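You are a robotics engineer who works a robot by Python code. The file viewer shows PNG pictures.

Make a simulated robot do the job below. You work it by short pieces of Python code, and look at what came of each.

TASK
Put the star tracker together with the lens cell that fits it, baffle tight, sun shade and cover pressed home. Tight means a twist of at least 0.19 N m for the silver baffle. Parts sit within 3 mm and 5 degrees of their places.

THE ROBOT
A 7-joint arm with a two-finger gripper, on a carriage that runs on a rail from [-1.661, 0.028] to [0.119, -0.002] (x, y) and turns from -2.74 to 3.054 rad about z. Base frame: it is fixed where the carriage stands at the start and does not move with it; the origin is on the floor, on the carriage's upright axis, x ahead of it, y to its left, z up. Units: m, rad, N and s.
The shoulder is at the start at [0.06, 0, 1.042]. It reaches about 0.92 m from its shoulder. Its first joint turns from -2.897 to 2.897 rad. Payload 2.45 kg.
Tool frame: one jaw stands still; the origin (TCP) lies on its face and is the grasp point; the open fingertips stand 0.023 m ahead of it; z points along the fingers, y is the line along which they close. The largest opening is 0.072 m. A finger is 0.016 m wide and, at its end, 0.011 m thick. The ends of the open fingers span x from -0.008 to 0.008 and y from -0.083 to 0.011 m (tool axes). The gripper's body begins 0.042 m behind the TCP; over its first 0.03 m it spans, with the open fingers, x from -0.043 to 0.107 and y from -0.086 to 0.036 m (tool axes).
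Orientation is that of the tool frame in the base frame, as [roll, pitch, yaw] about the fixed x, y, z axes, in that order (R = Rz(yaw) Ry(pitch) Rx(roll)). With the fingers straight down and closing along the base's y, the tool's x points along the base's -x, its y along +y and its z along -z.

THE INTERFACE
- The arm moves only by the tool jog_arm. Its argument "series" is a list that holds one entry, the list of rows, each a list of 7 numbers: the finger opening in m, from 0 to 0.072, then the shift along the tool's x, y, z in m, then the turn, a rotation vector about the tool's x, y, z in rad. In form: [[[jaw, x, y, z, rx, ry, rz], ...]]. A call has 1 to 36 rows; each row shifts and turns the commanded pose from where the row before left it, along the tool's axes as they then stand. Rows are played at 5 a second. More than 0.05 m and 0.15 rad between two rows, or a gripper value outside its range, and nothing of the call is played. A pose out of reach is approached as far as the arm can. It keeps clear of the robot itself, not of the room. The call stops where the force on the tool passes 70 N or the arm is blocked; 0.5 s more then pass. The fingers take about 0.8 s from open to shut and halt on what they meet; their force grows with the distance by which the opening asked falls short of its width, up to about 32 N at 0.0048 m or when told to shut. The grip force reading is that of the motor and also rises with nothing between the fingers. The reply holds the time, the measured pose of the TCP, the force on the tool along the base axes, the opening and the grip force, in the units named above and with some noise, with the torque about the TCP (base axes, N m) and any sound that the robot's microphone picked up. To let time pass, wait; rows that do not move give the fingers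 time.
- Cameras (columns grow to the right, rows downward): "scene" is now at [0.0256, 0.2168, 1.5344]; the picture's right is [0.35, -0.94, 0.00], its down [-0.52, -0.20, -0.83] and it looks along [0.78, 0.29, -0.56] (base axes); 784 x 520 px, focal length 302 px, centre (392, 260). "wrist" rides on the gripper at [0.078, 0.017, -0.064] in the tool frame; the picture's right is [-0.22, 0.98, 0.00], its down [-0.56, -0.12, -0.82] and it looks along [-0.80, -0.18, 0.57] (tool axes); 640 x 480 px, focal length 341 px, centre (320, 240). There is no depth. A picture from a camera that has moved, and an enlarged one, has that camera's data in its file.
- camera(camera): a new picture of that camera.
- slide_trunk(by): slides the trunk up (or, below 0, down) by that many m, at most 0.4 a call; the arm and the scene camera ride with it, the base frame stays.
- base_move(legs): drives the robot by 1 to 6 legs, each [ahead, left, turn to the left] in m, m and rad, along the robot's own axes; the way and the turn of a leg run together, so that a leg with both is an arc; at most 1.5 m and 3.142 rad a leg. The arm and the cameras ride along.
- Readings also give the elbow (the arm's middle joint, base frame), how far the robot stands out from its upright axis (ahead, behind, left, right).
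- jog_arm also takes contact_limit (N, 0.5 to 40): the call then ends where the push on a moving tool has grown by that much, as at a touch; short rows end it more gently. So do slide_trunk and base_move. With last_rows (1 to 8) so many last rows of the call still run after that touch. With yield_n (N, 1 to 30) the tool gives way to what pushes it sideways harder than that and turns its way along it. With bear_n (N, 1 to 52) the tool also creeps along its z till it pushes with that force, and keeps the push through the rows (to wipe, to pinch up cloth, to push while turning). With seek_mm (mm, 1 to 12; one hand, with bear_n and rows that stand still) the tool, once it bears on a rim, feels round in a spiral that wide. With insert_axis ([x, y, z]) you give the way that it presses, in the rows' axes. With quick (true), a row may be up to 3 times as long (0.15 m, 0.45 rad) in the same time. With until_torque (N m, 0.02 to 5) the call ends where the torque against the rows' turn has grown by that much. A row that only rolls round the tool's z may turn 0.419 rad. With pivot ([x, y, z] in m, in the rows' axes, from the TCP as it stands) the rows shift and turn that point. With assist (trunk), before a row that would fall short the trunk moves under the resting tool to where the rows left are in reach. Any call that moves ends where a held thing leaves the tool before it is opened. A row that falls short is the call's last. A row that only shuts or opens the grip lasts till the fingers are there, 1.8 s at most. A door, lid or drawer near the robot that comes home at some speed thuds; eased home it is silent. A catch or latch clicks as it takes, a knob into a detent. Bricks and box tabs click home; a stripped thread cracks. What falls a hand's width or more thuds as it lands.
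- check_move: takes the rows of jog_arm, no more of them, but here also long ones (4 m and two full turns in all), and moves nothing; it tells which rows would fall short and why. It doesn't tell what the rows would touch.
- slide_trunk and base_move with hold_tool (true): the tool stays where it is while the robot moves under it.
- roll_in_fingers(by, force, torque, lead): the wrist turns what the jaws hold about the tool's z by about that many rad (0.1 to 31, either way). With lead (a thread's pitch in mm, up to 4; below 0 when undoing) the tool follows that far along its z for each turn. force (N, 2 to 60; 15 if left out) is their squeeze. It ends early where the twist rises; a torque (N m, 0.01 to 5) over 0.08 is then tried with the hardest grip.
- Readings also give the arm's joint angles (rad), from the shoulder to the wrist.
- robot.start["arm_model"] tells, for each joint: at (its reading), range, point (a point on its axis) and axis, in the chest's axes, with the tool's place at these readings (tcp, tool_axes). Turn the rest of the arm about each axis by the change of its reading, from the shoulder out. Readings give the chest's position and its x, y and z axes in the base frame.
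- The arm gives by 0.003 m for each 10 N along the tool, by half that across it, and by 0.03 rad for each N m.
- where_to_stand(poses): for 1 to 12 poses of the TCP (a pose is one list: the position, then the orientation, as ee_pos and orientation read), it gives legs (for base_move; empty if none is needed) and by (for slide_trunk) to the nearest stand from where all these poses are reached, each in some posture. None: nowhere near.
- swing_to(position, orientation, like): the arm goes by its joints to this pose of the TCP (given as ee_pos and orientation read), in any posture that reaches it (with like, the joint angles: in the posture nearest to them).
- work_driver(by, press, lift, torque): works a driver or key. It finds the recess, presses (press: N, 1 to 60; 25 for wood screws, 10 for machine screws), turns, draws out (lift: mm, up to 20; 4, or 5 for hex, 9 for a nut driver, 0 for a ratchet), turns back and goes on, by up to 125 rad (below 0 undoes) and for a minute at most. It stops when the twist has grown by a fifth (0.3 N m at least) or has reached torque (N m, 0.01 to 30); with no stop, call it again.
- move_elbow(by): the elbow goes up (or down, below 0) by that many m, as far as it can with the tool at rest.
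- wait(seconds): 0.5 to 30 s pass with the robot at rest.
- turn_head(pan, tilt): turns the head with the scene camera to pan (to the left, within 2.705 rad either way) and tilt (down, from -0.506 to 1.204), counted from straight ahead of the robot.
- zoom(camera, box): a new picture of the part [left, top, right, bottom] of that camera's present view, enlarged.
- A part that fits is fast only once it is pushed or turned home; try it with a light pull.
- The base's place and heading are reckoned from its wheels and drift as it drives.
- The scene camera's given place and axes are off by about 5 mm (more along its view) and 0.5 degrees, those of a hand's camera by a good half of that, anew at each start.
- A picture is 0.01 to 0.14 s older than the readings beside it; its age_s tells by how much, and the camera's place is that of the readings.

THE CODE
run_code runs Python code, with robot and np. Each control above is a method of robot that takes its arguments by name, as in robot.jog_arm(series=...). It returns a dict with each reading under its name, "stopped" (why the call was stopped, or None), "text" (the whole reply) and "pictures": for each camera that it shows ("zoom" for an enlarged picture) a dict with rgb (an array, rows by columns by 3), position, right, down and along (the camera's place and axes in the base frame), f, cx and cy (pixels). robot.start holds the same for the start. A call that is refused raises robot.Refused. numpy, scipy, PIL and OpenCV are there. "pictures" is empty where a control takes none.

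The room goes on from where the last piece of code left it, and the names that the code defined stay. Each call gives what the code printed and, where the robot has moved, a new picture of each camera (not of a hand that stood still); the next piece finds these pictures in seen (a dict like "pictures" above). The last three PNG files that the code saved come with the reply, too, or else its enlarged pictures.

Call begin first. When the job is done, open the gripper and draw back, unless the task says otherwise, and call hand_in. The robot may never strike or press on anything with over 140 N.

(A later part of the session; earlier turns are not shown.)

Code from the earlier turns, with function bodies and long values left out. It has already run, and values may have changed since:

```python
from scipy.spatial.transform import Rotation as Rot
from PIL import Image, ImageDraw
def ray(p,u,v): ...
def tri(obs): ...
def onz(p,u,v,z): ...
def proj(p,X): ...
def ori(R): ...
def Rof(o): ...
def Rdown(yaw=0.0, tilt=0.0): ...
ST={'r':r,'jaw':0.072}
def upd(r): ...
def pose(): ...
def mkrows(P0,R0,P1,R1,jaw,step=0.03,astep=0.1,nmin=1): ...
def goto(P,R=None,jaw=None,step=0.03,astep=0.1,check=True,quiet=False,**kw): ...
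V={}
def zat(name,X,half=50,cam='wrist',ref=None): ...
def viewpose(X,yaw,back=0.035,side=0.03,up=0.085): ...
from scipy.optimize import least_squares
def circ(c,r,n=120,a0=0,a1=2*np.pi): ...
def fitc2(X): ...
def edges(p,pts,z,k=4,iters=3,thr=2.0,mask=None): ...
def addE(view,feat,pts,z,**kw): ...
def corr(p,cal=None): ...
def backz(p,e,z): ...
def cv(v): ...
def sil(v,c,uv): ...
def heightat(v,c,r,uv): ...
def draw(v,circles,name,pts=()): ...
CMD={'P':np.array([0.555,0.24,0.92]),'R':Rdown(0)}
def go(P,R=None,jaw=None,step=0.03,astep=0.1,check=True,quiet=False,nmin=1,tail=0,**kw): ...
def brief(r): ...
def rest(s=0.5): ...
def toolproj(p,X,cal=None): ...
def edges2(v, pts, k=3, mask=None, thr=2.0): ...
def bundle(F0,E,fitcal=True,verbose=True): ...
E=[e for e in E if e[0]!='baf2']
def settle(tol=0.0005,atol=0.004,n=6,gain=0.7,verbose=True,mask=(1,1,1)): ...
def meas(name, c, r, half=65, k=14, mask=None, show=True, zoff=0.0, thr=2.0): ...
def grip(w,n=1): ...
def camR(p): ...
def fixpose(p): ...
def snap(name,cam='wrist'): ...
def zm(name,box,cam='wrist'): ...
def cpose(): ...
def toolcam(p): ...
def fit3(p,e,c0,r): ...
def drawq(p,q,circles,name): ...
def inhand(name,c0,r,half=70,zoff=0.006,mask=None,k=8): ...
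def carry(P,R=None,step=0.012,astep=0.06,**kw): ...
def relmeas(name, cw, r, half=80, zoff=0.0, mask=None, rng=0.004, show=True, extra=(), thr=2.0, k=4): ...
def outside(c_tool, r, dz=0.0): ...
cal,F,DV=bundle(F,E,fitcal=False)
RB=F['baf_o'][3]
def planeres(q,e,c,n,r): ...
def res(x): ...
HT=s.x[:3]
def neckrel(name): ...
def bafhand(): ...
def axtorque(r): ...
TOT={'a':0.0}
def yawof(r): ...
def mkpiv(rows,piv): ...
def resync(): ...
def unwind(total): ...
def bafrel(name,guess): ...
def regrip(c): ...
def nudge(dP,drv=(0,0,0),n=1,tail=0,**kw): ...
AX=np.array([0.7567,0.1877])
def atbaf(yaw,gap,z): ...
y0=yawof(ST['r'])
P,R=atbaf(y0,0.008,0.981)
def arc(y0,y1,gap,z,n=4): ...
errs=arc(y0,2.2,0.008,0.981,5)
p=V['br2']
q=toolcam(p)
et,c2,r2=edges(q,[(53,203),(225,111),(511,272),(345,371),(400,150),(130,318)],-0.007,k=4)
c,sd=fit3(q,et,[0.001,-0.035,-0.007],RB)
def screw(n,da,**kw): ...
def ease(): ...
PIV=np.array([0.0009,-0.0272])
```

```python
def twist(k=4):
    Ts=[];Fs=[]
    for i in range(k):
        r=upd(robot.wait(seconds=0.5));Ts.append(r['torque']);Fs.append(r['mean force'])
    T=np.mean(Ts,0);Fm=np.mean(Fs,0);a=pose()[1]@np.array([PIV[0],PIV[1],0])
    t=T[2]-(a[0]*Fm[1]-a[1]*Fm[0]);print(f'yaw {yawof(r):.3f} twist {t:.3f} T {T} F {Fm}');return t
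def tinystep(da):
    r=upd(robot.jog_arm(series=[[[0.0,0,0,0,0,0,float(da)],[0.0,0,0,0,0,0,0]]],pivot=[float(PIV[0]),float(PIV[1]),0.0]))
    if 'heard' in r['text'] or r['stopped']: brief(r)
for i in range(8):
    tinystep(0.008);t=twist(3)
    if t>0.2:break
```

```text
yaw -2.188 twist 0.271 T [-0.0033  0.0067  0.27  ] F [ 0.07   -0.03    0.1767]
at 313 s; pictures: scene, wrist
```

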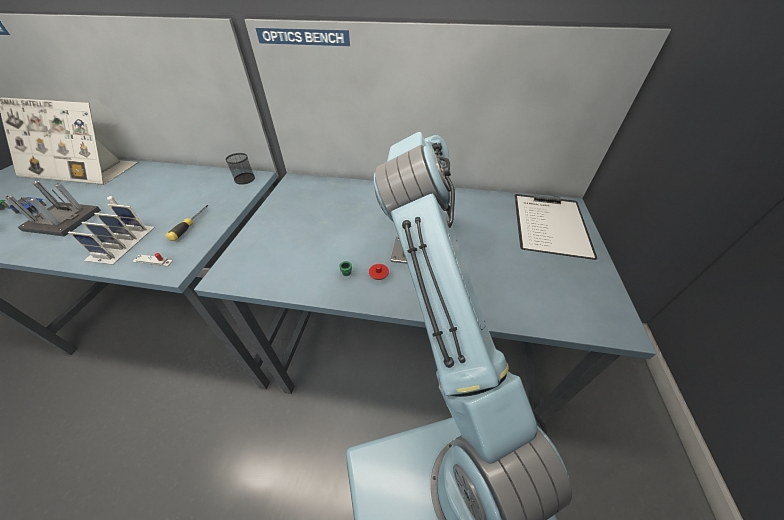

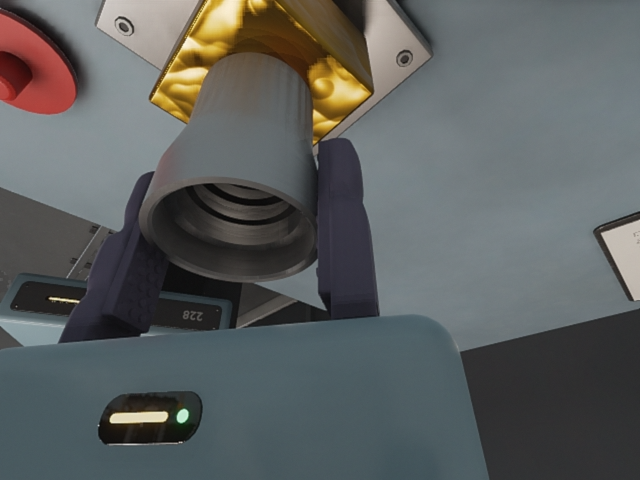

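```python
twist(6)
tinystep(-0.007);twist(2)
grip(0.072,3)
upd(robot.jog_arm(series=[[[0.072,0,0.004,0,0,0,0]]*2+[[0.072,0,0,0,0,0,0]]*2]));brief(ST['r'])
resync();y0=yawof(ST['r'])
P,R=atbaf(y0,0.008,1.035);go(P,R,step=0.01,tail=1,contact_limit=8)
errs=arc(y0,0.0,0.008,1.035,3);print(errs.mean(0)*1e3)
BT=np.r_[AX,0.987]
zat('bt0',BT,90)
draw('bt0',[(BT,RB)],'a.png')
```

```text
yaw -2.188 twist 0.273 T [-0.0067 -0.0133  0.28  ] F [-0.065  -0.255  -0.0667]
yaw -2.188 twist 0.016 T [-0.005 -0.02   0.01 ] F [0.265 0.07  0.065]
t=318.2 P=[0.7794 0.1707 0.9794] z=[0.0018 0.0036] yaw=-2.188 F=[1.0, -0.7, -0.8] T=[0.01, -0.01, 0.01] w=0.0719 g=0.0 mean force: [0.54, -0.2, 0.03]
t=319.1 P=[0.7857 0.1658 0.9776] z=[0.0018 0.0036] yaw=-2.188 F=[0.3, 0.1, -0.1] T=[0.03, -0.01, 0.01] w=0.0719 g=0.1 mean force: [0.23, -0.19, 0.13]
t=321.9 P=[0.7854 0.1681 1.0365] z=[0.0018 0.0036] yaw=-2.188 F=[0.2, 1.2, -0.1] T=[-0.06, -0.02, -0.02] w=0.0719 g=0.0 
-1.46 [ 1.1274 -0.4263  2.4555  3.8631  0.5724  1.6036]
-0.73 [0.9352 2.2711 1.207  4.2412 1.6097 2.0135]
0.0 [ 1.2978  3.8198  3.4647  2.1899  1.99   -0.242 ]
[1.1201 1.8882 2.3757 3.4314 1.3907 1.1251]
at 327 s; pictures: scene, wrist, a.png
```

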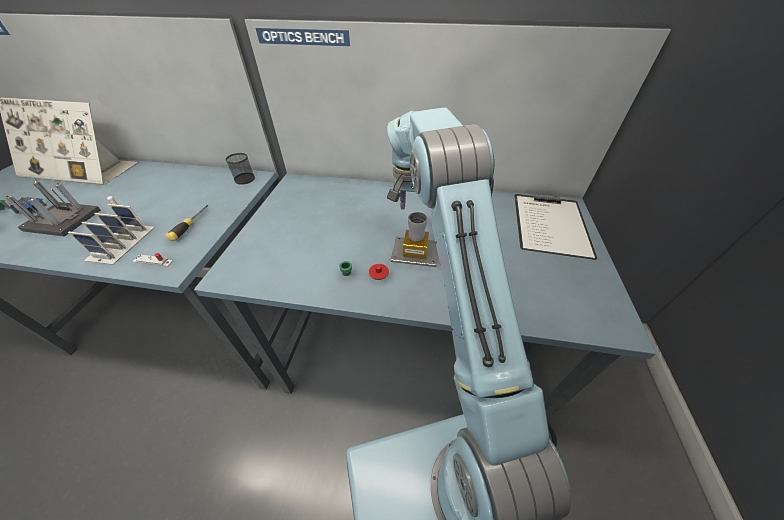

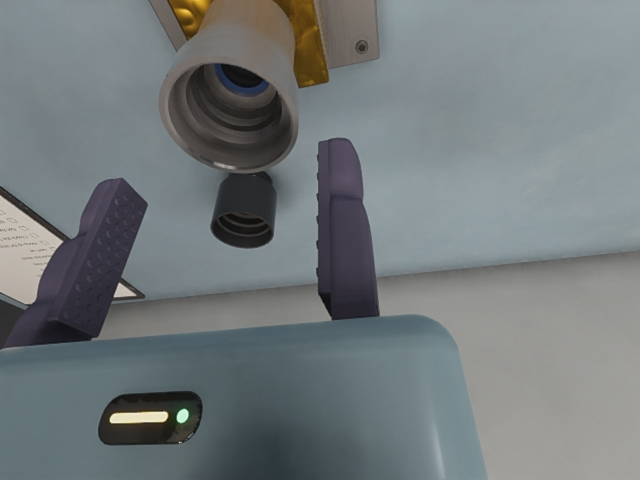

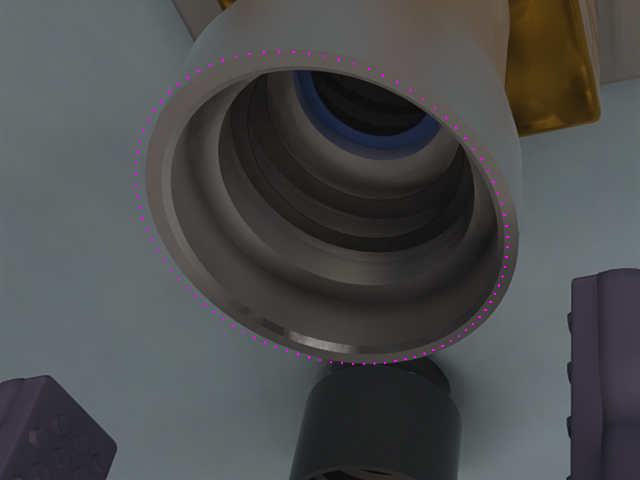

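```python
CMD['P']=CMD['P']+np.array([0.0011,0.0019,0.0022]);nudge([0,0,0],[-0.003,-0.0013,0])
e,c2,r2=edges(cv('bt0'),[(146,172),(519,245),(290,50),(365,363)],0.987);print(c2,r2*2e3,len(e))
e,c3,r3=edges(cv('bt0'),[(160,175),(505,243),(293,66),(362,353)],0.987,k=3);print('chamfer top',c3,r3*2e3,len(e))
SH=np.array([0.924,0.115,0.908])
go([0.80,0.16,1.04],Rdown(0))
go([0.845,0.15,1.0],Rdown(0),tail=2)
zat('sh0',SH-[0,0,0.025],80)
go([0.845,0.11,1.02],Rdown(0))
go([0.85,0.07,1.0],Rdown(1.2),tail=2)
zat('sh1',SH-[0,0,0.025],90)
```

```text
[0.7568 0.1893] 55.39773968221342 151
chamfer top [0.7568 0.1893] 50.97076762244827 130
t=328.3 P=[0.8013 0.1597 1.0389] z=[-0.002  -0.0046] yaw=-0.002 F=[0.7, -0.5, 0.1] T=[-0.04, -0.01, 0.03] w=0.0719 g=0.1 
t=329.5 P=[0.8453 0.1485 0.9992] z=[-0.     -0.0046] yaw=-0.002 F=[-0.1, -0.5, -0.1] T=[-0.02, -0.01, 0.01] w=0.0719 g=0.1 mean force: [0.56, 0.39, 0.14]
t=330.3 P=[0.8448 0.1101 1.0207] z=[-0.     -0.0046] yaw=-0.002 F=[-0.5, 0.6, 0.0] T=[-0.01, -0.02, -0.03] w=0.0719 g=0.0 
t=333.3 P=[0.8499 0.0697 1.    ] z=[ 0.0019 -0.005 ] yaw=1.199 F=[-0.2, -0.1, 0.0] T=[0.02, -0.06, 0.01] w=0.0719 g=0.2 mean force: [-0.07, -0.29, -0.08]
at 333 s; pictures: scene, wrist, 568_zoom.png, 574_zoom.png
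```

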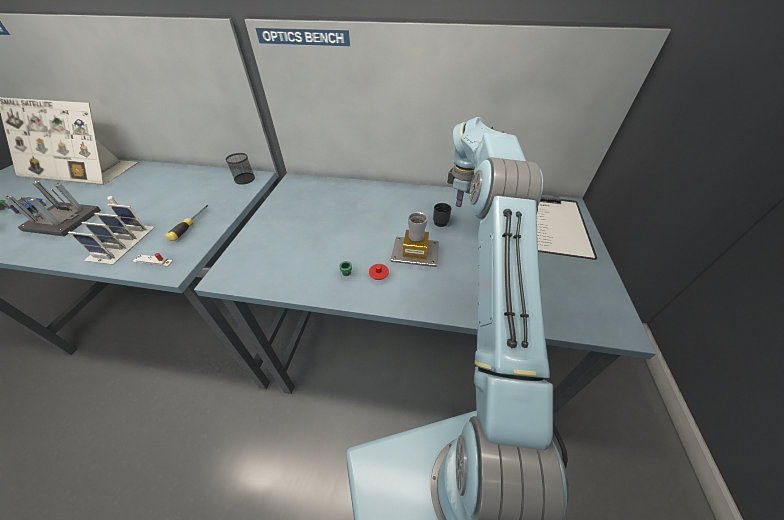

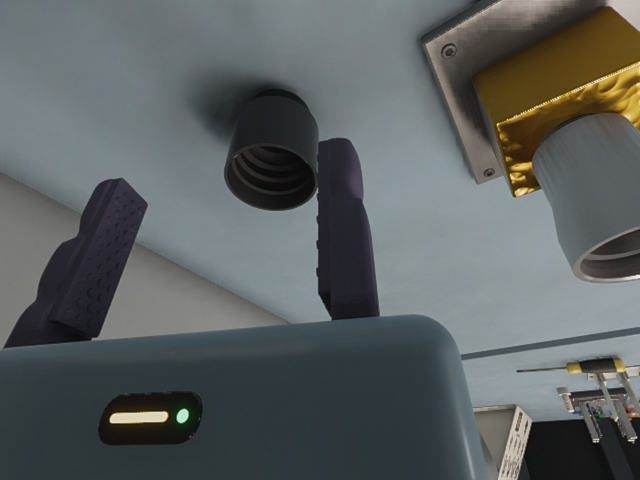

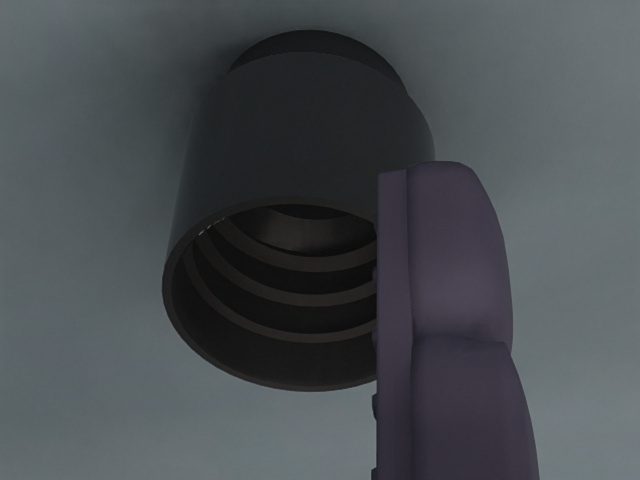

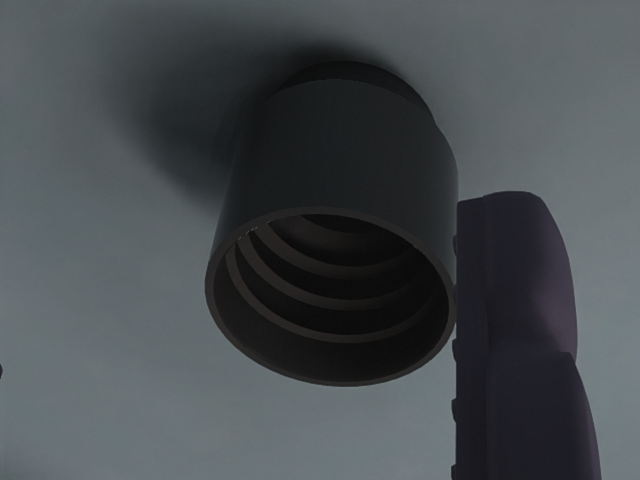

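```python
e0,c2,r2=edges(cv('sh0'),[(162,285),(290,197),(310,391),(200,218),(370,383)],0.91,mask=lambda u,v:u<370,thr=0.7);print(c2,r2*2e3,len(e0))
e1,c2,r2=edges(cv('sh1'),[(205,285),(318,206),(340,386),(420,240),(440,350)],0.91,mask=lambda u,v:u<448,thr=0.7);print(c2,r2*2e3,len(e1))
E+= [('sh0','sh_o',e0),('sh1','sh_o',e1)]
F['sh_o']=np.array([*c2,0.91,r2])
_,F,DV=bundle(F,E,fitcal=False)
SH=F['sh_o'][:3].copy();RS=F['sh_o'][3]
go([0.82,0.06,1.06],Rdown(0.0));go([0.82,0.06,1.06],Rdown(-1.5),astep=0.14);go([0.82,0.06,1.06],Rdown(-3.04),astep=0.14)
TILT=np.radians(27)
def Rtilt(h=0.1,t=None): return Rdown(h,TILT if t is None else t)@Rot.from_euler('z',np.pi).as_matrix()
Rt=Rtilt()
go([0.86,0.07,1.02],Rt);print(ST['r']['joint angles'])
Pg=SH+Rt[:,1]*0.036-Rt[:,2]*0.055
print(Pg)
go(Pg,Rt,step=0.015,tail=2);print(ST['r']['joint angles'],ST['r']['elbow'])
zat('sh2',SH-[0,0,0.01],100)
draw('sh2',[(SH,RS)],'a.png')
```

```text
[0.9194 0.1125] 60.4639028511454 106
[0.9197 0.1168] 60.554399173011724 134
cal [0. 0. 0. 0. 0. 0.] cost 80.42623798818128
sd [0.003 0.003 0.003 0.006 0.006 0.006]
neck_o [0.7571 0.188  0.9294] dia 36.34 sd mm [0.2527 0.2173 0.3685 0.0374]
neck_c [0.7571 0.188  0.9295] dia 27.18 sd mm [0.2528 0.2181 0.3693 0.0309]
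blue_l [0.618  0.0886 0.8814] dia 22.17 sd mm [0.2657 0.1559 0.2888 0.028 ]
green_l [0.6393 0.3806 0.8822] dia 24.93 sd mm [0.331  0.2215 0.3701 0.0318]
baf_o [0.6103 0.5836 0.9186] dia 55.11 sd mm [0.2446 0.2547 0.3309 0.0677]
cov_o [0.6507 0.2854 0.8623] dia 59.42 sd mm [0.3508 0.2304 0.3818 0.0616]
sh_o [0.9162 0.1139 0.9139] dia 59.02 sd mm [0.5211 0.2957 0.5771 0.0966]
t=336.0 P=[0.8204 0.0596 1.0591] z=[ 0.005  -0.0016] yaw=-0.006 F=[-0.5, 0.4, -1.1] T=[-0.01, 0.0, -0.02] w=0.0719 g=0.1 
t=338.7 P=[0.8217 0.0586 1.0601] z=[0.0005 0.002 ] yaw=-1.502 F=[0.5, 0.1, 0.2] T=[0.04, 0.02, 0.03] w=0.0719 g=0.0 
t=341.4 P=[0.8212 0.0589 1.0591] z=[-0.002   0.0004] yaw=-3.042 F=[-0.5, 0.5, 0.3] T=[0.01, 0.0, 0.0] w=0.0719 g=0.0 
t=342.8 P=[0.8592 0.0702 1.0185] z=[0.4551 0.0362] yaw=-3.049 F=[0.0, 0.0, 0.2] T=[-0.02, 0.01, 0.03] w=0.0719 g=0.1 
[-0.103, 0.918, -0.855, 1.318, 0.737, 0.939, 2.248]
[0.895  0.0756 0.9629]
t=344.2 P=[0.8948 0.0735 0.9625] z=[0.4522 0.0383] yaw=-3.046 F=[-0.9, -0.2, 0.8] T=[0.04, 0.01, 0.03] w=0.0719 g=0.1 mean force: [0.32, 0.05, -0.08]
[-0.044, 1.058, -0.817, 1.182, 0.789, 0.916, 2.283] [0.5118, 0.1536, 1.2145]
at 344 s; pictures: scene, wrist, a.png
```

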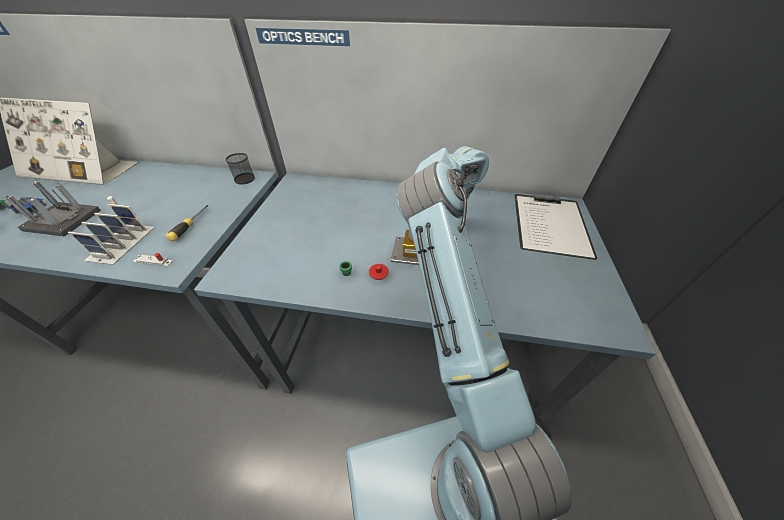

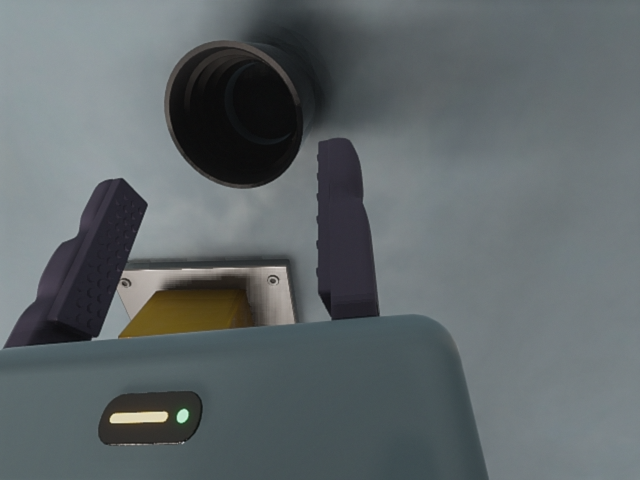

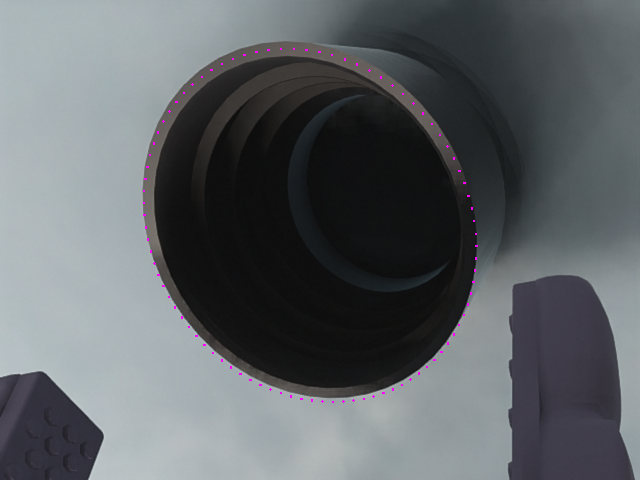

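```python
e2,c2,r2=edges(cv('sh2'),[(143,195),(285,41),(335,397),(477,250),(420,108),(200,335)],SH[2],thr=1);print(c2,r2*2e3,len(e2))
E.append(('sh2','sh_o',e2));_,F,DV=bundle(F,E,fitcal=False,verbose=False);print(F['sh_o'])
SH=F['sh_o'][:3].copy();RS=F['sh_o'][3]
print('spigot',[sil('sh0',F['sh_o'],p) for p in [(228,72),(408,95),(204,105),(434,150)]],'foot',heightat('sh0',F['sh_o'],0.024,(310,30)),'shoulder',heightat('sh0',F['sh_o'],RS,(305,52)))
Pg=SH+Rt[:,1]*0.0355+[0,0,-0.016]
go(Pg-Rt[:,2]*0.03,step=0.012,tail=1,contact_limit=6)
ct,ct3=relmeas('sh3',SH,RS,half=115,thr=1,mask=lambda U,p:U[:,0]<520)
```

```text
[0.9171 0.1137] 59.172659980512854 160
[0.9169 0.1139 0.9135 0.0296]
spigot [(np.float64(22.61), np.float64(0.8391)), (np.float64(23.39), np.float64(0.8415)), (np.float64(27.07), np.float64(0.855)), (np.float64(29.4), np.float64(0.8648))] foot [np.float64(0.8500554563805404), np.float64(0.7747115467449863)] shoulder [np.float64(0.8672367484779915), np.float64(0.7780748012434184)]
t=346.3 P=[0.9065 0.0766 0.923 ] z=[0.4523 0.0374] yaw=-3.048 F=[-0.5, 0.1, 0.5] T=[0.0, 0.03, 0.02] w=0.0719 g=0.0 
sh3 fixed z: tool mm [  7.9984 -37.0368  14.1084] | free z: [  8.0335 -36.7711  13.8798] sd 0.052 157 | cam P - cmd [-0.6792 -0.606  -1.5491]
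at 346 s; pictures: scene, wrist, sh3.png
```

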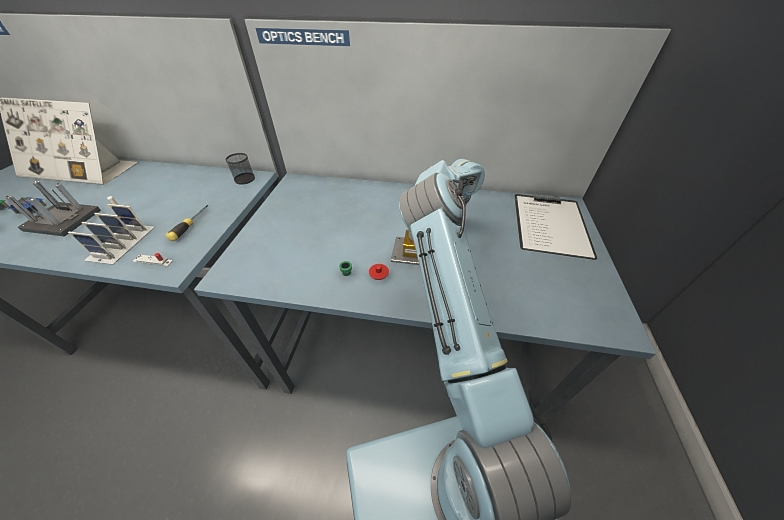

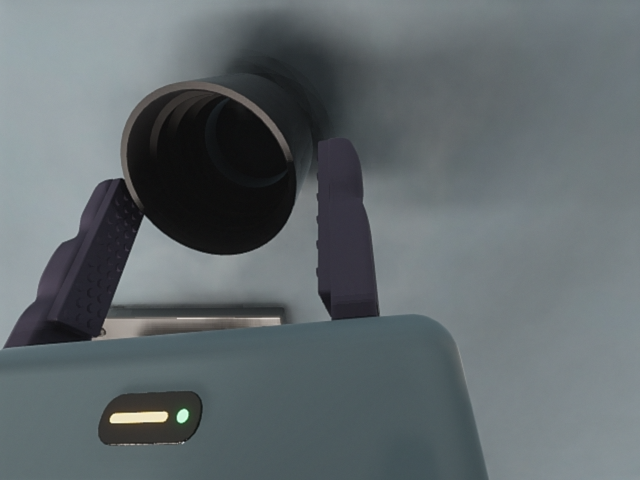

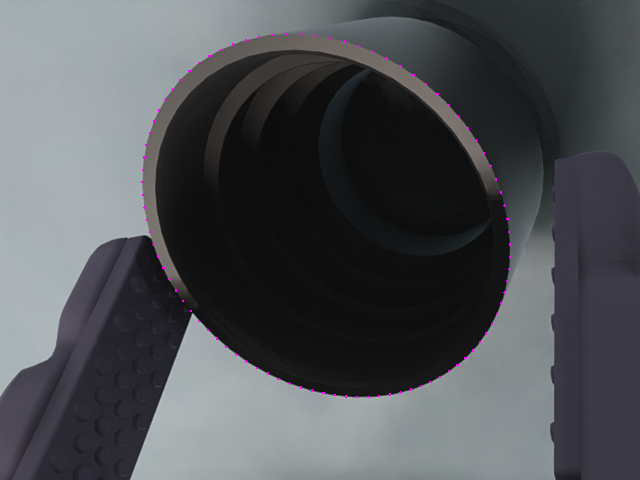

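```python
go(Pg-Rt[:,2]*0.001,step=0.008,contact_limit=6)
go(CMD['P']-Rt[:,1]*0.006,step=0.002,tail=2)
grip(0.064,2);grip(0.0,4)
snap('sh4')
carry(CMD['P']+[-0.002,0,0.010],step=0.004,tail=2)
rest(1.5);snap('sh5')
print(np.abs(V['sh4']['rgb'][100:300,130:310].astype(int)-V['sh5']['rgb'][100:300,130:310]).mean())
Image.fromarray(np.hstack([V['sh4']['rgb'][:360,60:400],V['sh5']['rgb'][:360,60:400]])).resize((1360,720)).save('a.png')
```

```text
t=347.8 P=[0.9205 0.076  0.898 ] z=[0.4496 0.0371] yaw=-3.048 F=[0.1, 0.7, -0.1] T=[0.0, -0.02, -0.01] w=0.0719 g=0.0 
t=348.9 P=[0.919  0.0849 0.898 ] z=[0.4522 0.0378] yaw=-3.047 F=[0.3, 0.7, 0.1] T=[0.0, 0.06, 0.02] w=0.0719 g=0.1 mean force: [0.45, -0.12, -0.07]
t=349.7 P=[0.919  0.0847 0.8981] z=[0.4511 0.0408] yaw=-3.038 F=[-0.3, 0.3, 0.9] T=[0.02, 0.0, -0.01] w=0.064 g=0.1 mean force: [-0.01, -0.3, -0.35]
t=351.1 P=[0.9191 0.0844 0.898 ] z=[0.4517 0.0437] yaw=-3.042 F=[0.0, -0.1, -0.5] T=[-0.01, -0.01, -0.03] w=0.0579 g=31.1 mean force: [-0.01, 0.13, 0.1]
t=352.2 P=[0.9186 0.085  0.908 ] z=[0.4517 0.0437] yaw=-3.042 F=[-0.5, -0.4, -1.5] T=[-0.03, -0.02, 0.01] w=0.0579 g=31.3 mean force: [0.12, -0.09, -0.89]
t=353.7 P=[0.9186 0.0849 0.9078] z=[0.4517 0.0437] yaw=-3.042 F=[0.1, 0.3, -0.5] T=[-0.01, -0.03, 0.01] w=0.0579 g=31.4 mean force: [0.23, 0.27, -0.81]
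6.870268518518518
at 354 s; pictures: scene, wrist, a.png
```

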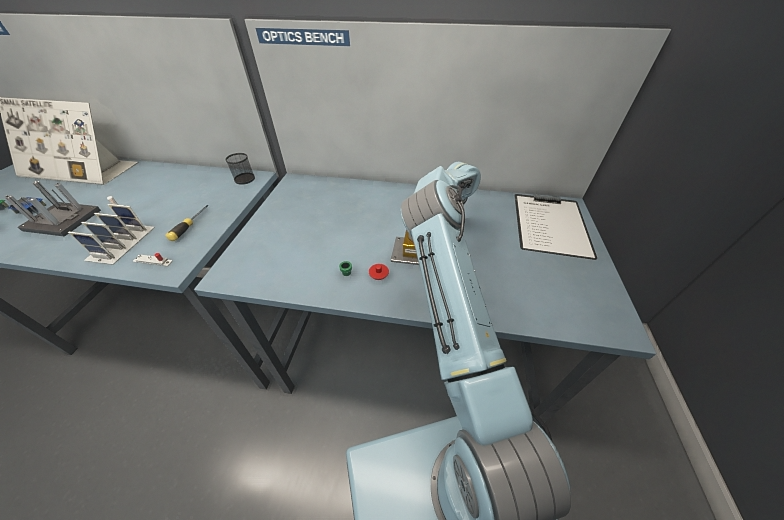

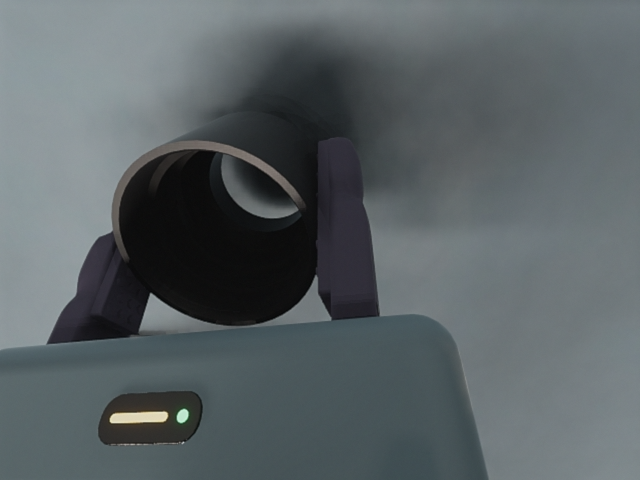

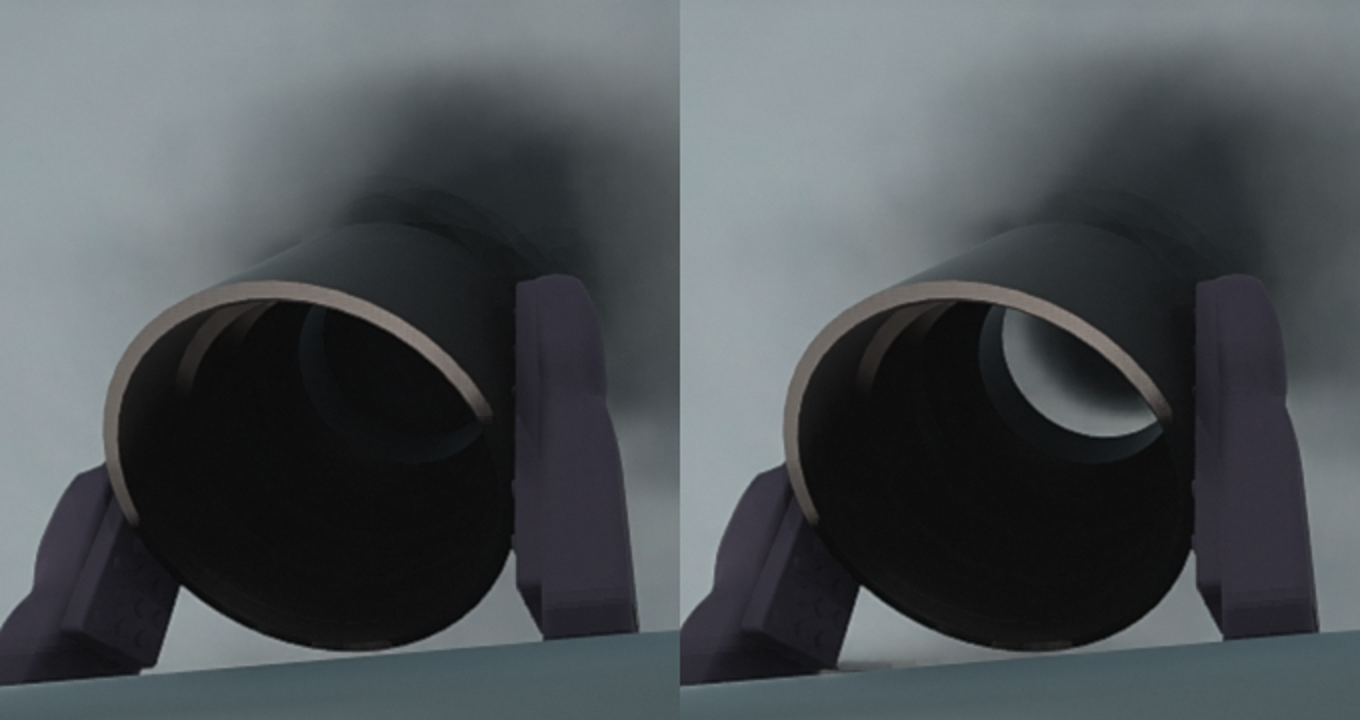

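```python
z0=Pg[2]
carry([0.88,-0.03,CMD['P'][2]+0.005])
carry([0.76,-0.04,CMD['P'][2]],tail=1)
go([0.76,-0.04,z0+0.004],step=0.003,contact_limit=4)
go([0.76,-0.04,z0-0.006],step=0.001,contact_limit=4);rest()
r=nudge([0,0,-0.0006],tail=2);brief(r)
snap('sh6')
```

```text
t=356.3 P=[ 0.8813 -0.0317  0.9135] z=[0.4517 0.0437] yaw=-3.042 F=[-0.2, 0.0, -1.3] T=[-0.04, 0.0, 0.0] w=0.0579 g=31.8 
t=358.8 P=[ 0.7597 -0.0407  0.913 ] z=[0.4525 0.0448] yaw=-3.042 F=[-0.4, 0.3, -1.1] T=[0.0, -0.01, 0.0] w=0.0579 g=30.7 
t=360.1 P=[ 0.7602 -0.0401  0.9027] z=[0.4526 0.0429] yaw=-3.044 F=[-0.3, -0.4, -0.2] T=[-0.03, -0.03, 0.01] w=0.0579 g=31.4 
t=362.1 P=[ 0.7601 -0.041   0.8979] z=[0.4526 0.0429] yaw=-3.044 F=[-0.4, -0.5, 0.6] T=[0.0, -0.02, 0.03] w=0.0579 g=31.0 stopped in row 8: the force on the tool changed by as much as was asked; the commanded pose now lies on the row's line, as far along as the tool got
t=362.6 P=[ 0.7602 -0.041   0.8979] z=[0.4526 0.0429] yaw=-3.044 F=[0.0, 0.8, -0.8] T=[0.02, -0.01, 0.0] w=0.0579 g=31.0 mean force: [-0.56, -0.2, -0.37]
t=363.3 P=[ 0.7602 -0.041   0.8979] z=[0.4526 0.0429] yaw=-3.044 F=[-0.3, -0.7, 0.2] T=[-0.01, -0.01, 0.01] w=0.0579 g=31.6 mean force: [-0.15, -0.35, 0.01]
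at 363 s; pictures: scene, wrist
```

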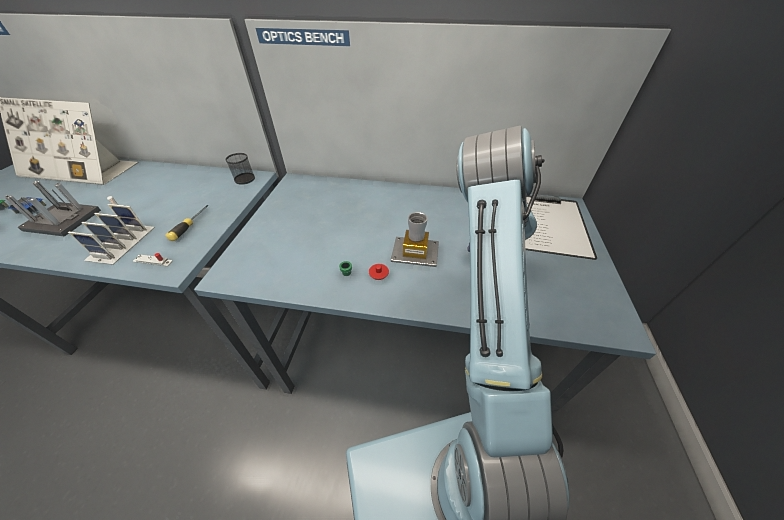

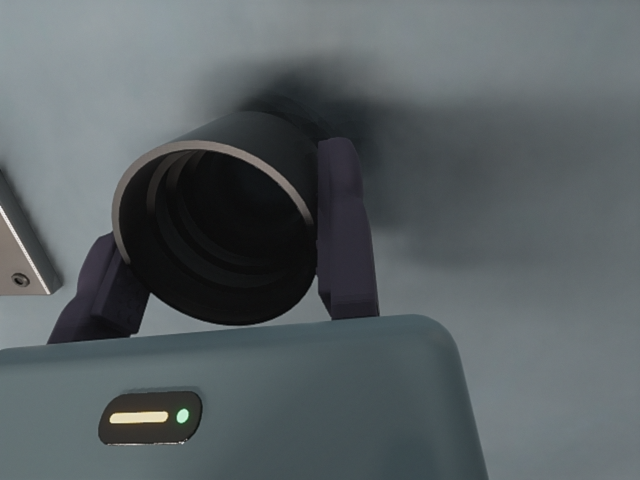

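```python
S1=CMD['P']-Rt[:,1]*0.029;S1[2]=SH[2];print(S1)
grip(0.072,3)
go(CMD['P']+Rt[:,1]*0.006,step=0.003)
go(CMD['P']+[0,0,0.07],step=0.012,contact_limit=6)
Pup=np.array([S1[0],S1[1],1.0])
go(Pup,Rdown(-3.04));go(Pup,Rdown(-1.5),astep=0.14);Rg=Rdown(0);go(Pup+[0,0.035,0],Rg,astep=0.14)
go(S1+Rg[:,1]*0.0355+[0,0,0.04],tail=2)
ct,ct3=relmeas('sh7',S1,RS,half=105,thr=0.8,zoff=-0.01,rng=0.005)
```

```text
[ 0.7571 -0.0111  0.9135]
t=364.3 P=[ 0.7606 -0.0415  0.8969] z=[0.4526 0.0429] yaw=-3.044 F=[0.0, 0.3, 0.3] T=[-0.02, -0.02, 0.0] w=0.0719 g=0.0 mean force: [0.06, -0.24, 0.12]
t=365.0 P=[ 0.761  -0.0451  0.8978] z=[0.4524 0.0451] yaw=-3.043 F=[0.3, -0.1, 0.3] T=[0.03, -0.01, -0.03] w=0.0719 g=0.0 
t=368.1 P=[ 0.7599 -0.0459  0.9672] z=[0.4524 0.0451] yaw=-3.043 F=[0.0, 0.5, -0.4] T=[0.0, 0.02, 0.01] w=0.0719 g=0.1 
t=369.7 P=[ 0.757  -0.0107  0.999 ] z=[0.0009 0.0007] yaw=-3.044 F=[-0.2, -0.3, -0.4] T=[0.02, 0.0, 0.01] w=0.0719 g=0.0 
t=372.4 P=[ 0.7563 -0.0109  1.0007] z=[ 0.007  -0.0055] yaw=-1.500 F=[0.3, 0.1, 0.1] T=[0.01, 0.0, 0.02] w=0.0719 g=0.1 
t=374.9 P=[0.7565 0.0233 1.0003] z=[ 0.006  -0.0046] yaw=0.003 F=[0.2, -0.3, 0.2] T=[0.05, -0.03, -0.02] w=0.0719 g=0.1 
t=375.8 P=[0.7562 0.0229 0.9545] z=[ 0.004  -0.0036] yaw=-0.001 F=[-0.5, 0.5, -0.8] T=[0.0, -0.02, -0.06] w=0.0719 g=0.1 mean force: [0.19, -0.22, -0.31]
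sh7 fixed z: tool mm [ -1.2188 -35.2854  40.6094] | free z: [ -0.8898 -35.0289  39.9986] sd 0.043 160 | cam P - cmd [ 0.4374 -0.7105  0.4669]
at 376 s; pictures: scene, wrist, sh7.png
```

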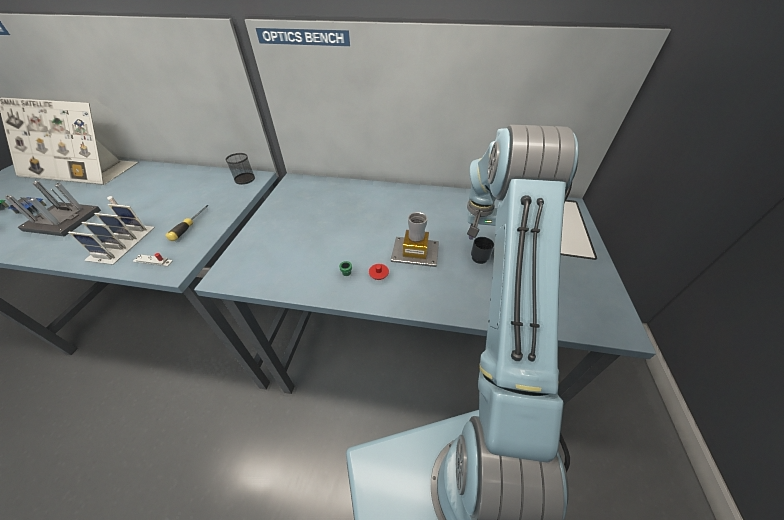

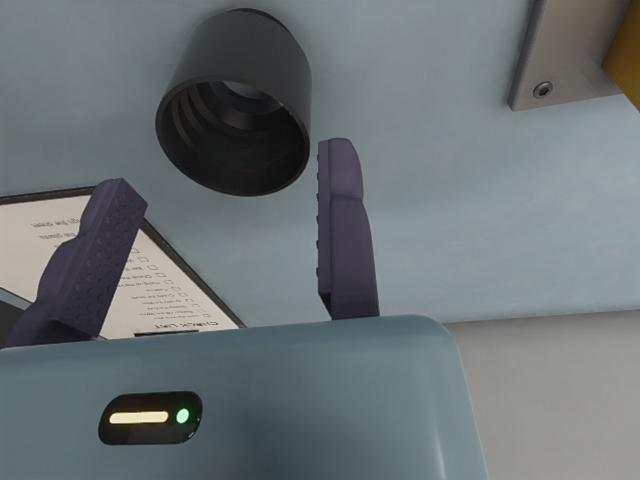

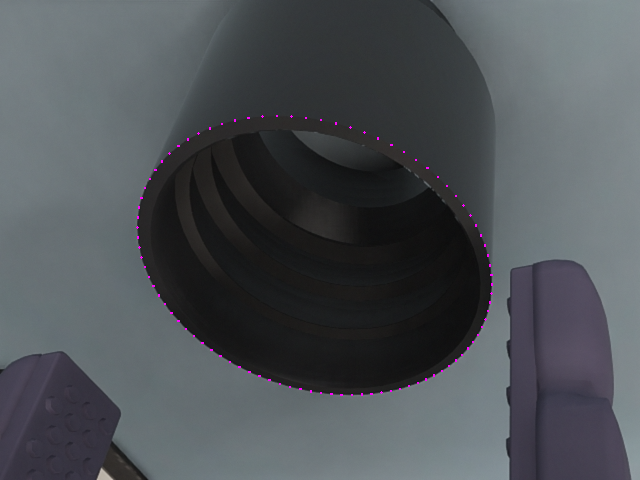

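```python
nudge([0,0,0],[0.004,0.004,0])
go([CMD['P'][0]+0.001,CMD['P'][1],0.899],step=0.01,contact_limit=6)
go(CMD['P']-Rg[:,1]*0.0048,step=0.002,tail=2)
grip(0.064,2);grip(0.0,4)
carry(CMD['P']+[0,0,0.012],step=0.004,tail=2)
p=zm('sh8',[100,130,350,317]);q8=toolcam(p)
p=zm('sh9',[150,30,350,180]);q9=toolcam(p)
g=np.array([0,-0.029,-0.0145])
drawq(V['sh8'],q8,[(g,RS)],'a.png');drawq(V['sh9'],q9,[(g+[0,0,0.047],RS),(g+[0,0,0.064],0.024)],'b.png')
```

```text
t=378.8 P=[0.759  0.0238 0.8986] z=[-0.005   0.0036] yaw=-0.000 F=[0.6, -0.7, 0.1] T=[0.01, 0.05, 0.01] w=0.0719 g=0.0 
t=379.9 P=[0.7575 0.0189 0.8983] z=[-0.005   0.0036] yaw=-0.000 F=[0.1, 0.0, -0.4] T=[0.01, 0.01, 0.03] w=0.0719 g=0.1 mean force: [0.15, -0.19, 0.12]
t=380.7 P=[0.7576 0.0188 0.8984] z=[-0.005   0.0036] yaw=-0.000 F=[0.6, 0.1, 0.3] T=[0.0, -0.03, 0.02] w=0.064 g=0.0 mean force: [0.09, -0.06, -0.08]
t=382.1 P=[0.7576 0.0186 0.8984] z=[-0.005   0.0036] yaw=-0.000 F=[0.5, 0.3, -0.5] T=[-0.01, 0.0, -0.01] w=0.0571 g=31.4 mean force: [0.14, -0.36, 0.02]
t=383.4 P=[0.7588 0.0206 0.9109] z=[-0.005   0.0036] yaw=-0.000 F=[0.2, -0.2, 0.5] T=[0.01, 0.05, 0.0] w=0.0571 g=31.4 mean force: [-0.66, 0.15, -1.04]
at 383 s; pictures: scene, wrist, a.png, b.png
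```

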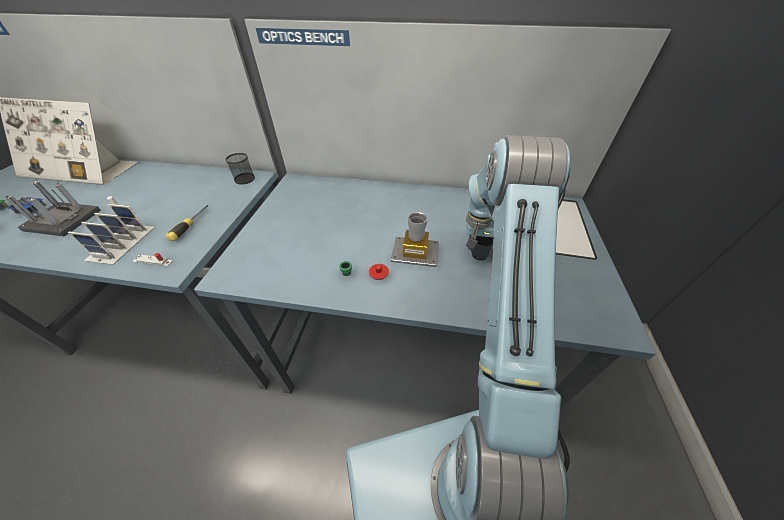

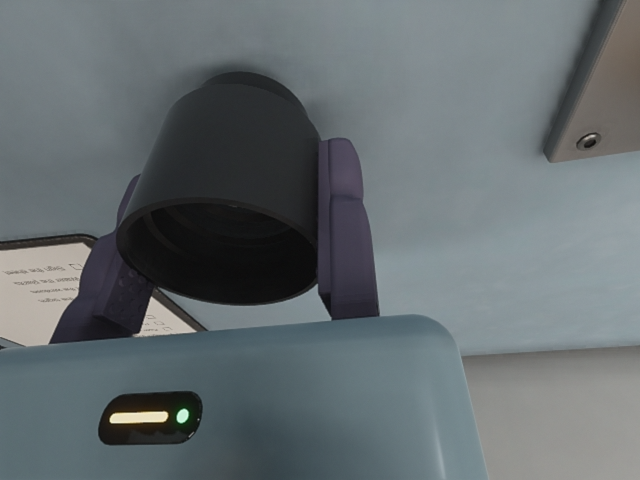

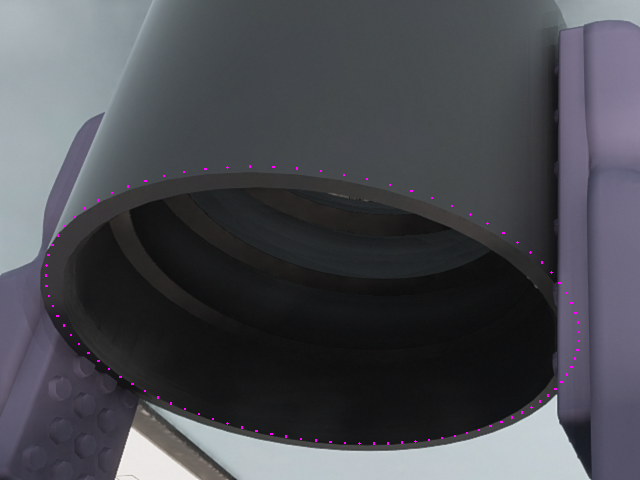

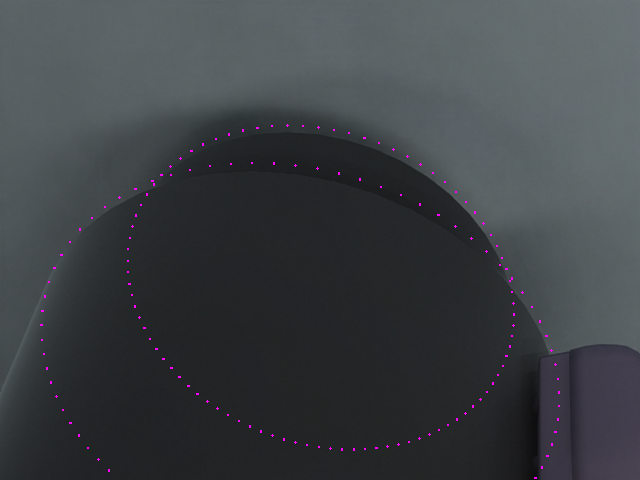

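```python
et,_,_=edges(q8,[(41,275),(260,173),(380,450),(500,232),(150,405),(545,392)],-0.015,k=4,mask=lambda u,v:u<550,thr=0.8)
es,_,_=edges(q9,[(70,245),(140,191),(250,171),(380,195),(480,252),(540,335)],0.032,k=4,mask=lambda u,v:v<330 and 60<u<538,thr=0.5)
ef,_,_=edges(q9,[(165,176),(220,142),(290,132),(400,160),(470,215),(505,270)],0.049,k=4,mask=lambda u,v:v<262 and u>168,thr=0.8)
print(len(et),len(es),len(ef))
def res(x):
    n=np.array([x[3],x[4],1]);n/=np.linalg.norm(n)
    return np.r_[planeres(q8,et,x[:3],n,RS),planeres(q9,es,x[:3]+n*x[5],n,RS),planeres(q9,ef,x[:3]+n*x[6],n,x[7]),(x[6]-0.064)*0.5]*1e4
s=least_squares(res,[0,-0.029,-0.015,0,0,0.047,0.064,0.024],x_scale=1e-3,loss='cauchy');print(s.x*1e3,np.std(s.fun))
n=np.array([s.x[3],s.x[4],1]);n/=np.linalg.norm(n)
ST_=s.x[:3].copy();SS=ST_+n*s.x[5];SF=ST_+n*s.x[6];RSP=s.x[7];SN=n;print(ST_,SS,SF)
BT=np.array([0.7567,0.1880,0.987])
Ps=BT-Rg@SF;print(Ps)
carry([CMD['P'][0],CMD['P'][1],Ps[2]+0.025])
carry(Ps+[0,0,0.022],tail=2)
ct,ct3=relmeas('si0',BT,RB,half=85,mask=outside(SF,RSP+0.001),extra=[(SF,RSP)],thr=0.8)
p=V['si0'];print('baffle - foot',p['R']@(ct-SF)*1e3,p['R']@(ct3-SF)*1e3,'axis',p['R']@SN)
```

```text
130 47 47
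[  0.343  -28.9466 -15.6492  -4.6279  -1.5039  46.2823  63.4214  24.0594] 0.5060690604368974
[ 0.0003 -0.0289 -0.0156] [ 0.0001 -0.029   0.0306] [ 0.     -0.029   0.0478]
[0.7567 0.217  1.0348]
t=386.4 P=[0.7598 0.0192 1.0582] z=[-0.005   0.0036] yaw=-0.002 F=[0.7, -0.3, -1.5] T=[0.0, 0.01, -0.01] w=0.0571 g=31.4 
t=390.4 P=[0.7571 0.2167 1.0562] z=[-0.005   0.0036] yaw=-0.000 F=[-0.9, -1.7, -0.5] T=[0.01, 0.01, -0.01] w=0.0571 g=31.0 mean force: [-0.04, 0.26, -1.1]
si0 fixed z: tool mm [ -0.1013 -29.9174  70.0737] | free z: [  0.0419 -29.9405  69.8025] sd 0.05 87 | cam P - cmd [-0.3013  0.6696  0.4096]
baffle - foot [ -0.0242  -0.7941 -22.3058] [ -0.1653  -0.8182 -22.0335] axis [-0.0032  0.0021 -1.    ]
at 390 s; pictures: scene, wrist, si0.png
```

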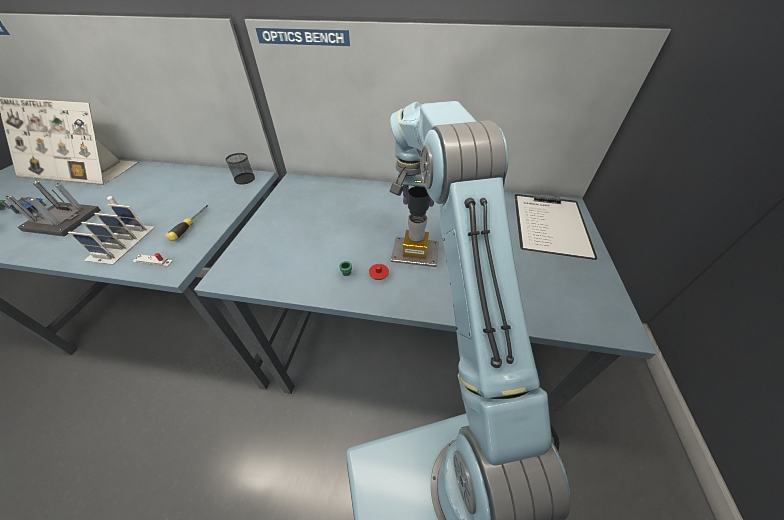

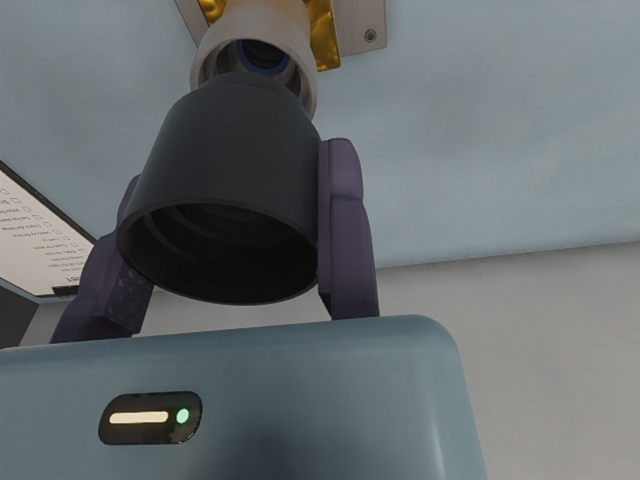

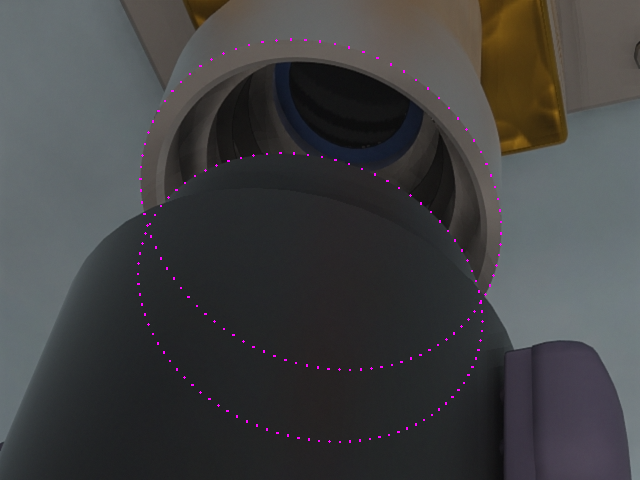

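```python
go(CMD['P']+[0,-0.0006,-0.017],step=0.005,tail=2)
ct,ct3=relmeas('si1',BT,RB,half=85,mask=outside(SF,RSP+0.0015),extra=[(SF,RSP)],thr=0.8,rng=0.003,k=3)
p=V['si1'];d=p['R']@(ct-SF);print('baffle - foot',d*1e3,p['R']@(ct3-SF)*1e3)
if np.linalg.norm(d[:2])<0.002:
    go(CMD['P']+[d[0]*0.7,d[1]*0.7,-0.002],step=0.002)
    go([CMD['P'][0],CMD['P'][1],1.015],step=0.001,contact_limit=6);rest()
    P,R=cpose();print('foot depth',(BT-(P+R@SF))*1e3)
    zm('sc5',[385,180,455,250],'scene')
```

```text
t=391.7 P=[0.7573 0.2174 1.0379] z=[-0.007   0.0026] yaw=-0.002 F=[-0.5, -0.5, -1.1] T=[-0.02, 0.02, 0.01] w=0.0571 g=30.9 mean force: [-0.52, -0.21, -0.38]
si1 fixed z: tool mm [  0.8721 -29.284   50.8146] | free z: [  0.4818 -29.6299  51.8776] sd 0.049 73 | cam P - cmd [-0.3699  1.3666 -1.8338]
baffle - foot [-0.84   -0.2281 -3.0394] [-0.456  -0.5695 -4.1062]
t=392.6 P=[0.7565 0.2175 1.0367] z=[-0.006   0.0046] yaw=-0.002 F=[0.2, 0.1, -1.5] T=[0.04, 0.01, 0.0] w=0.0571 g=30.9 
t=396.8 P=[0.7567 0.2157 1.0219] z=[-0.006   0.0026] yaw=-0.002 F=[-0.4, 0.3, -0.3] T=[-0.04, 0.0, 0.01] w=0.0571 g=31.6 heard: snap | stopped in row 19: the force on the tool changed by as much as was asked; the commanded pose now lies on the row's line, as far along as the tool got
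t=397.3 P=[0.7567 0.2157 1.0219] z=[-0.006   0.0026] yaw=-0.002 F=[0.8, 0.3, -0.7] T=[-0.03, 0.01, 0.04] w=0.0571 g=31.3 mean force: [0.12, 0.34, -0.02]
foot depth [ 0.2628  1.4429 12.3314]
at 397 s; pictures: scene, wrist, si1.png
```

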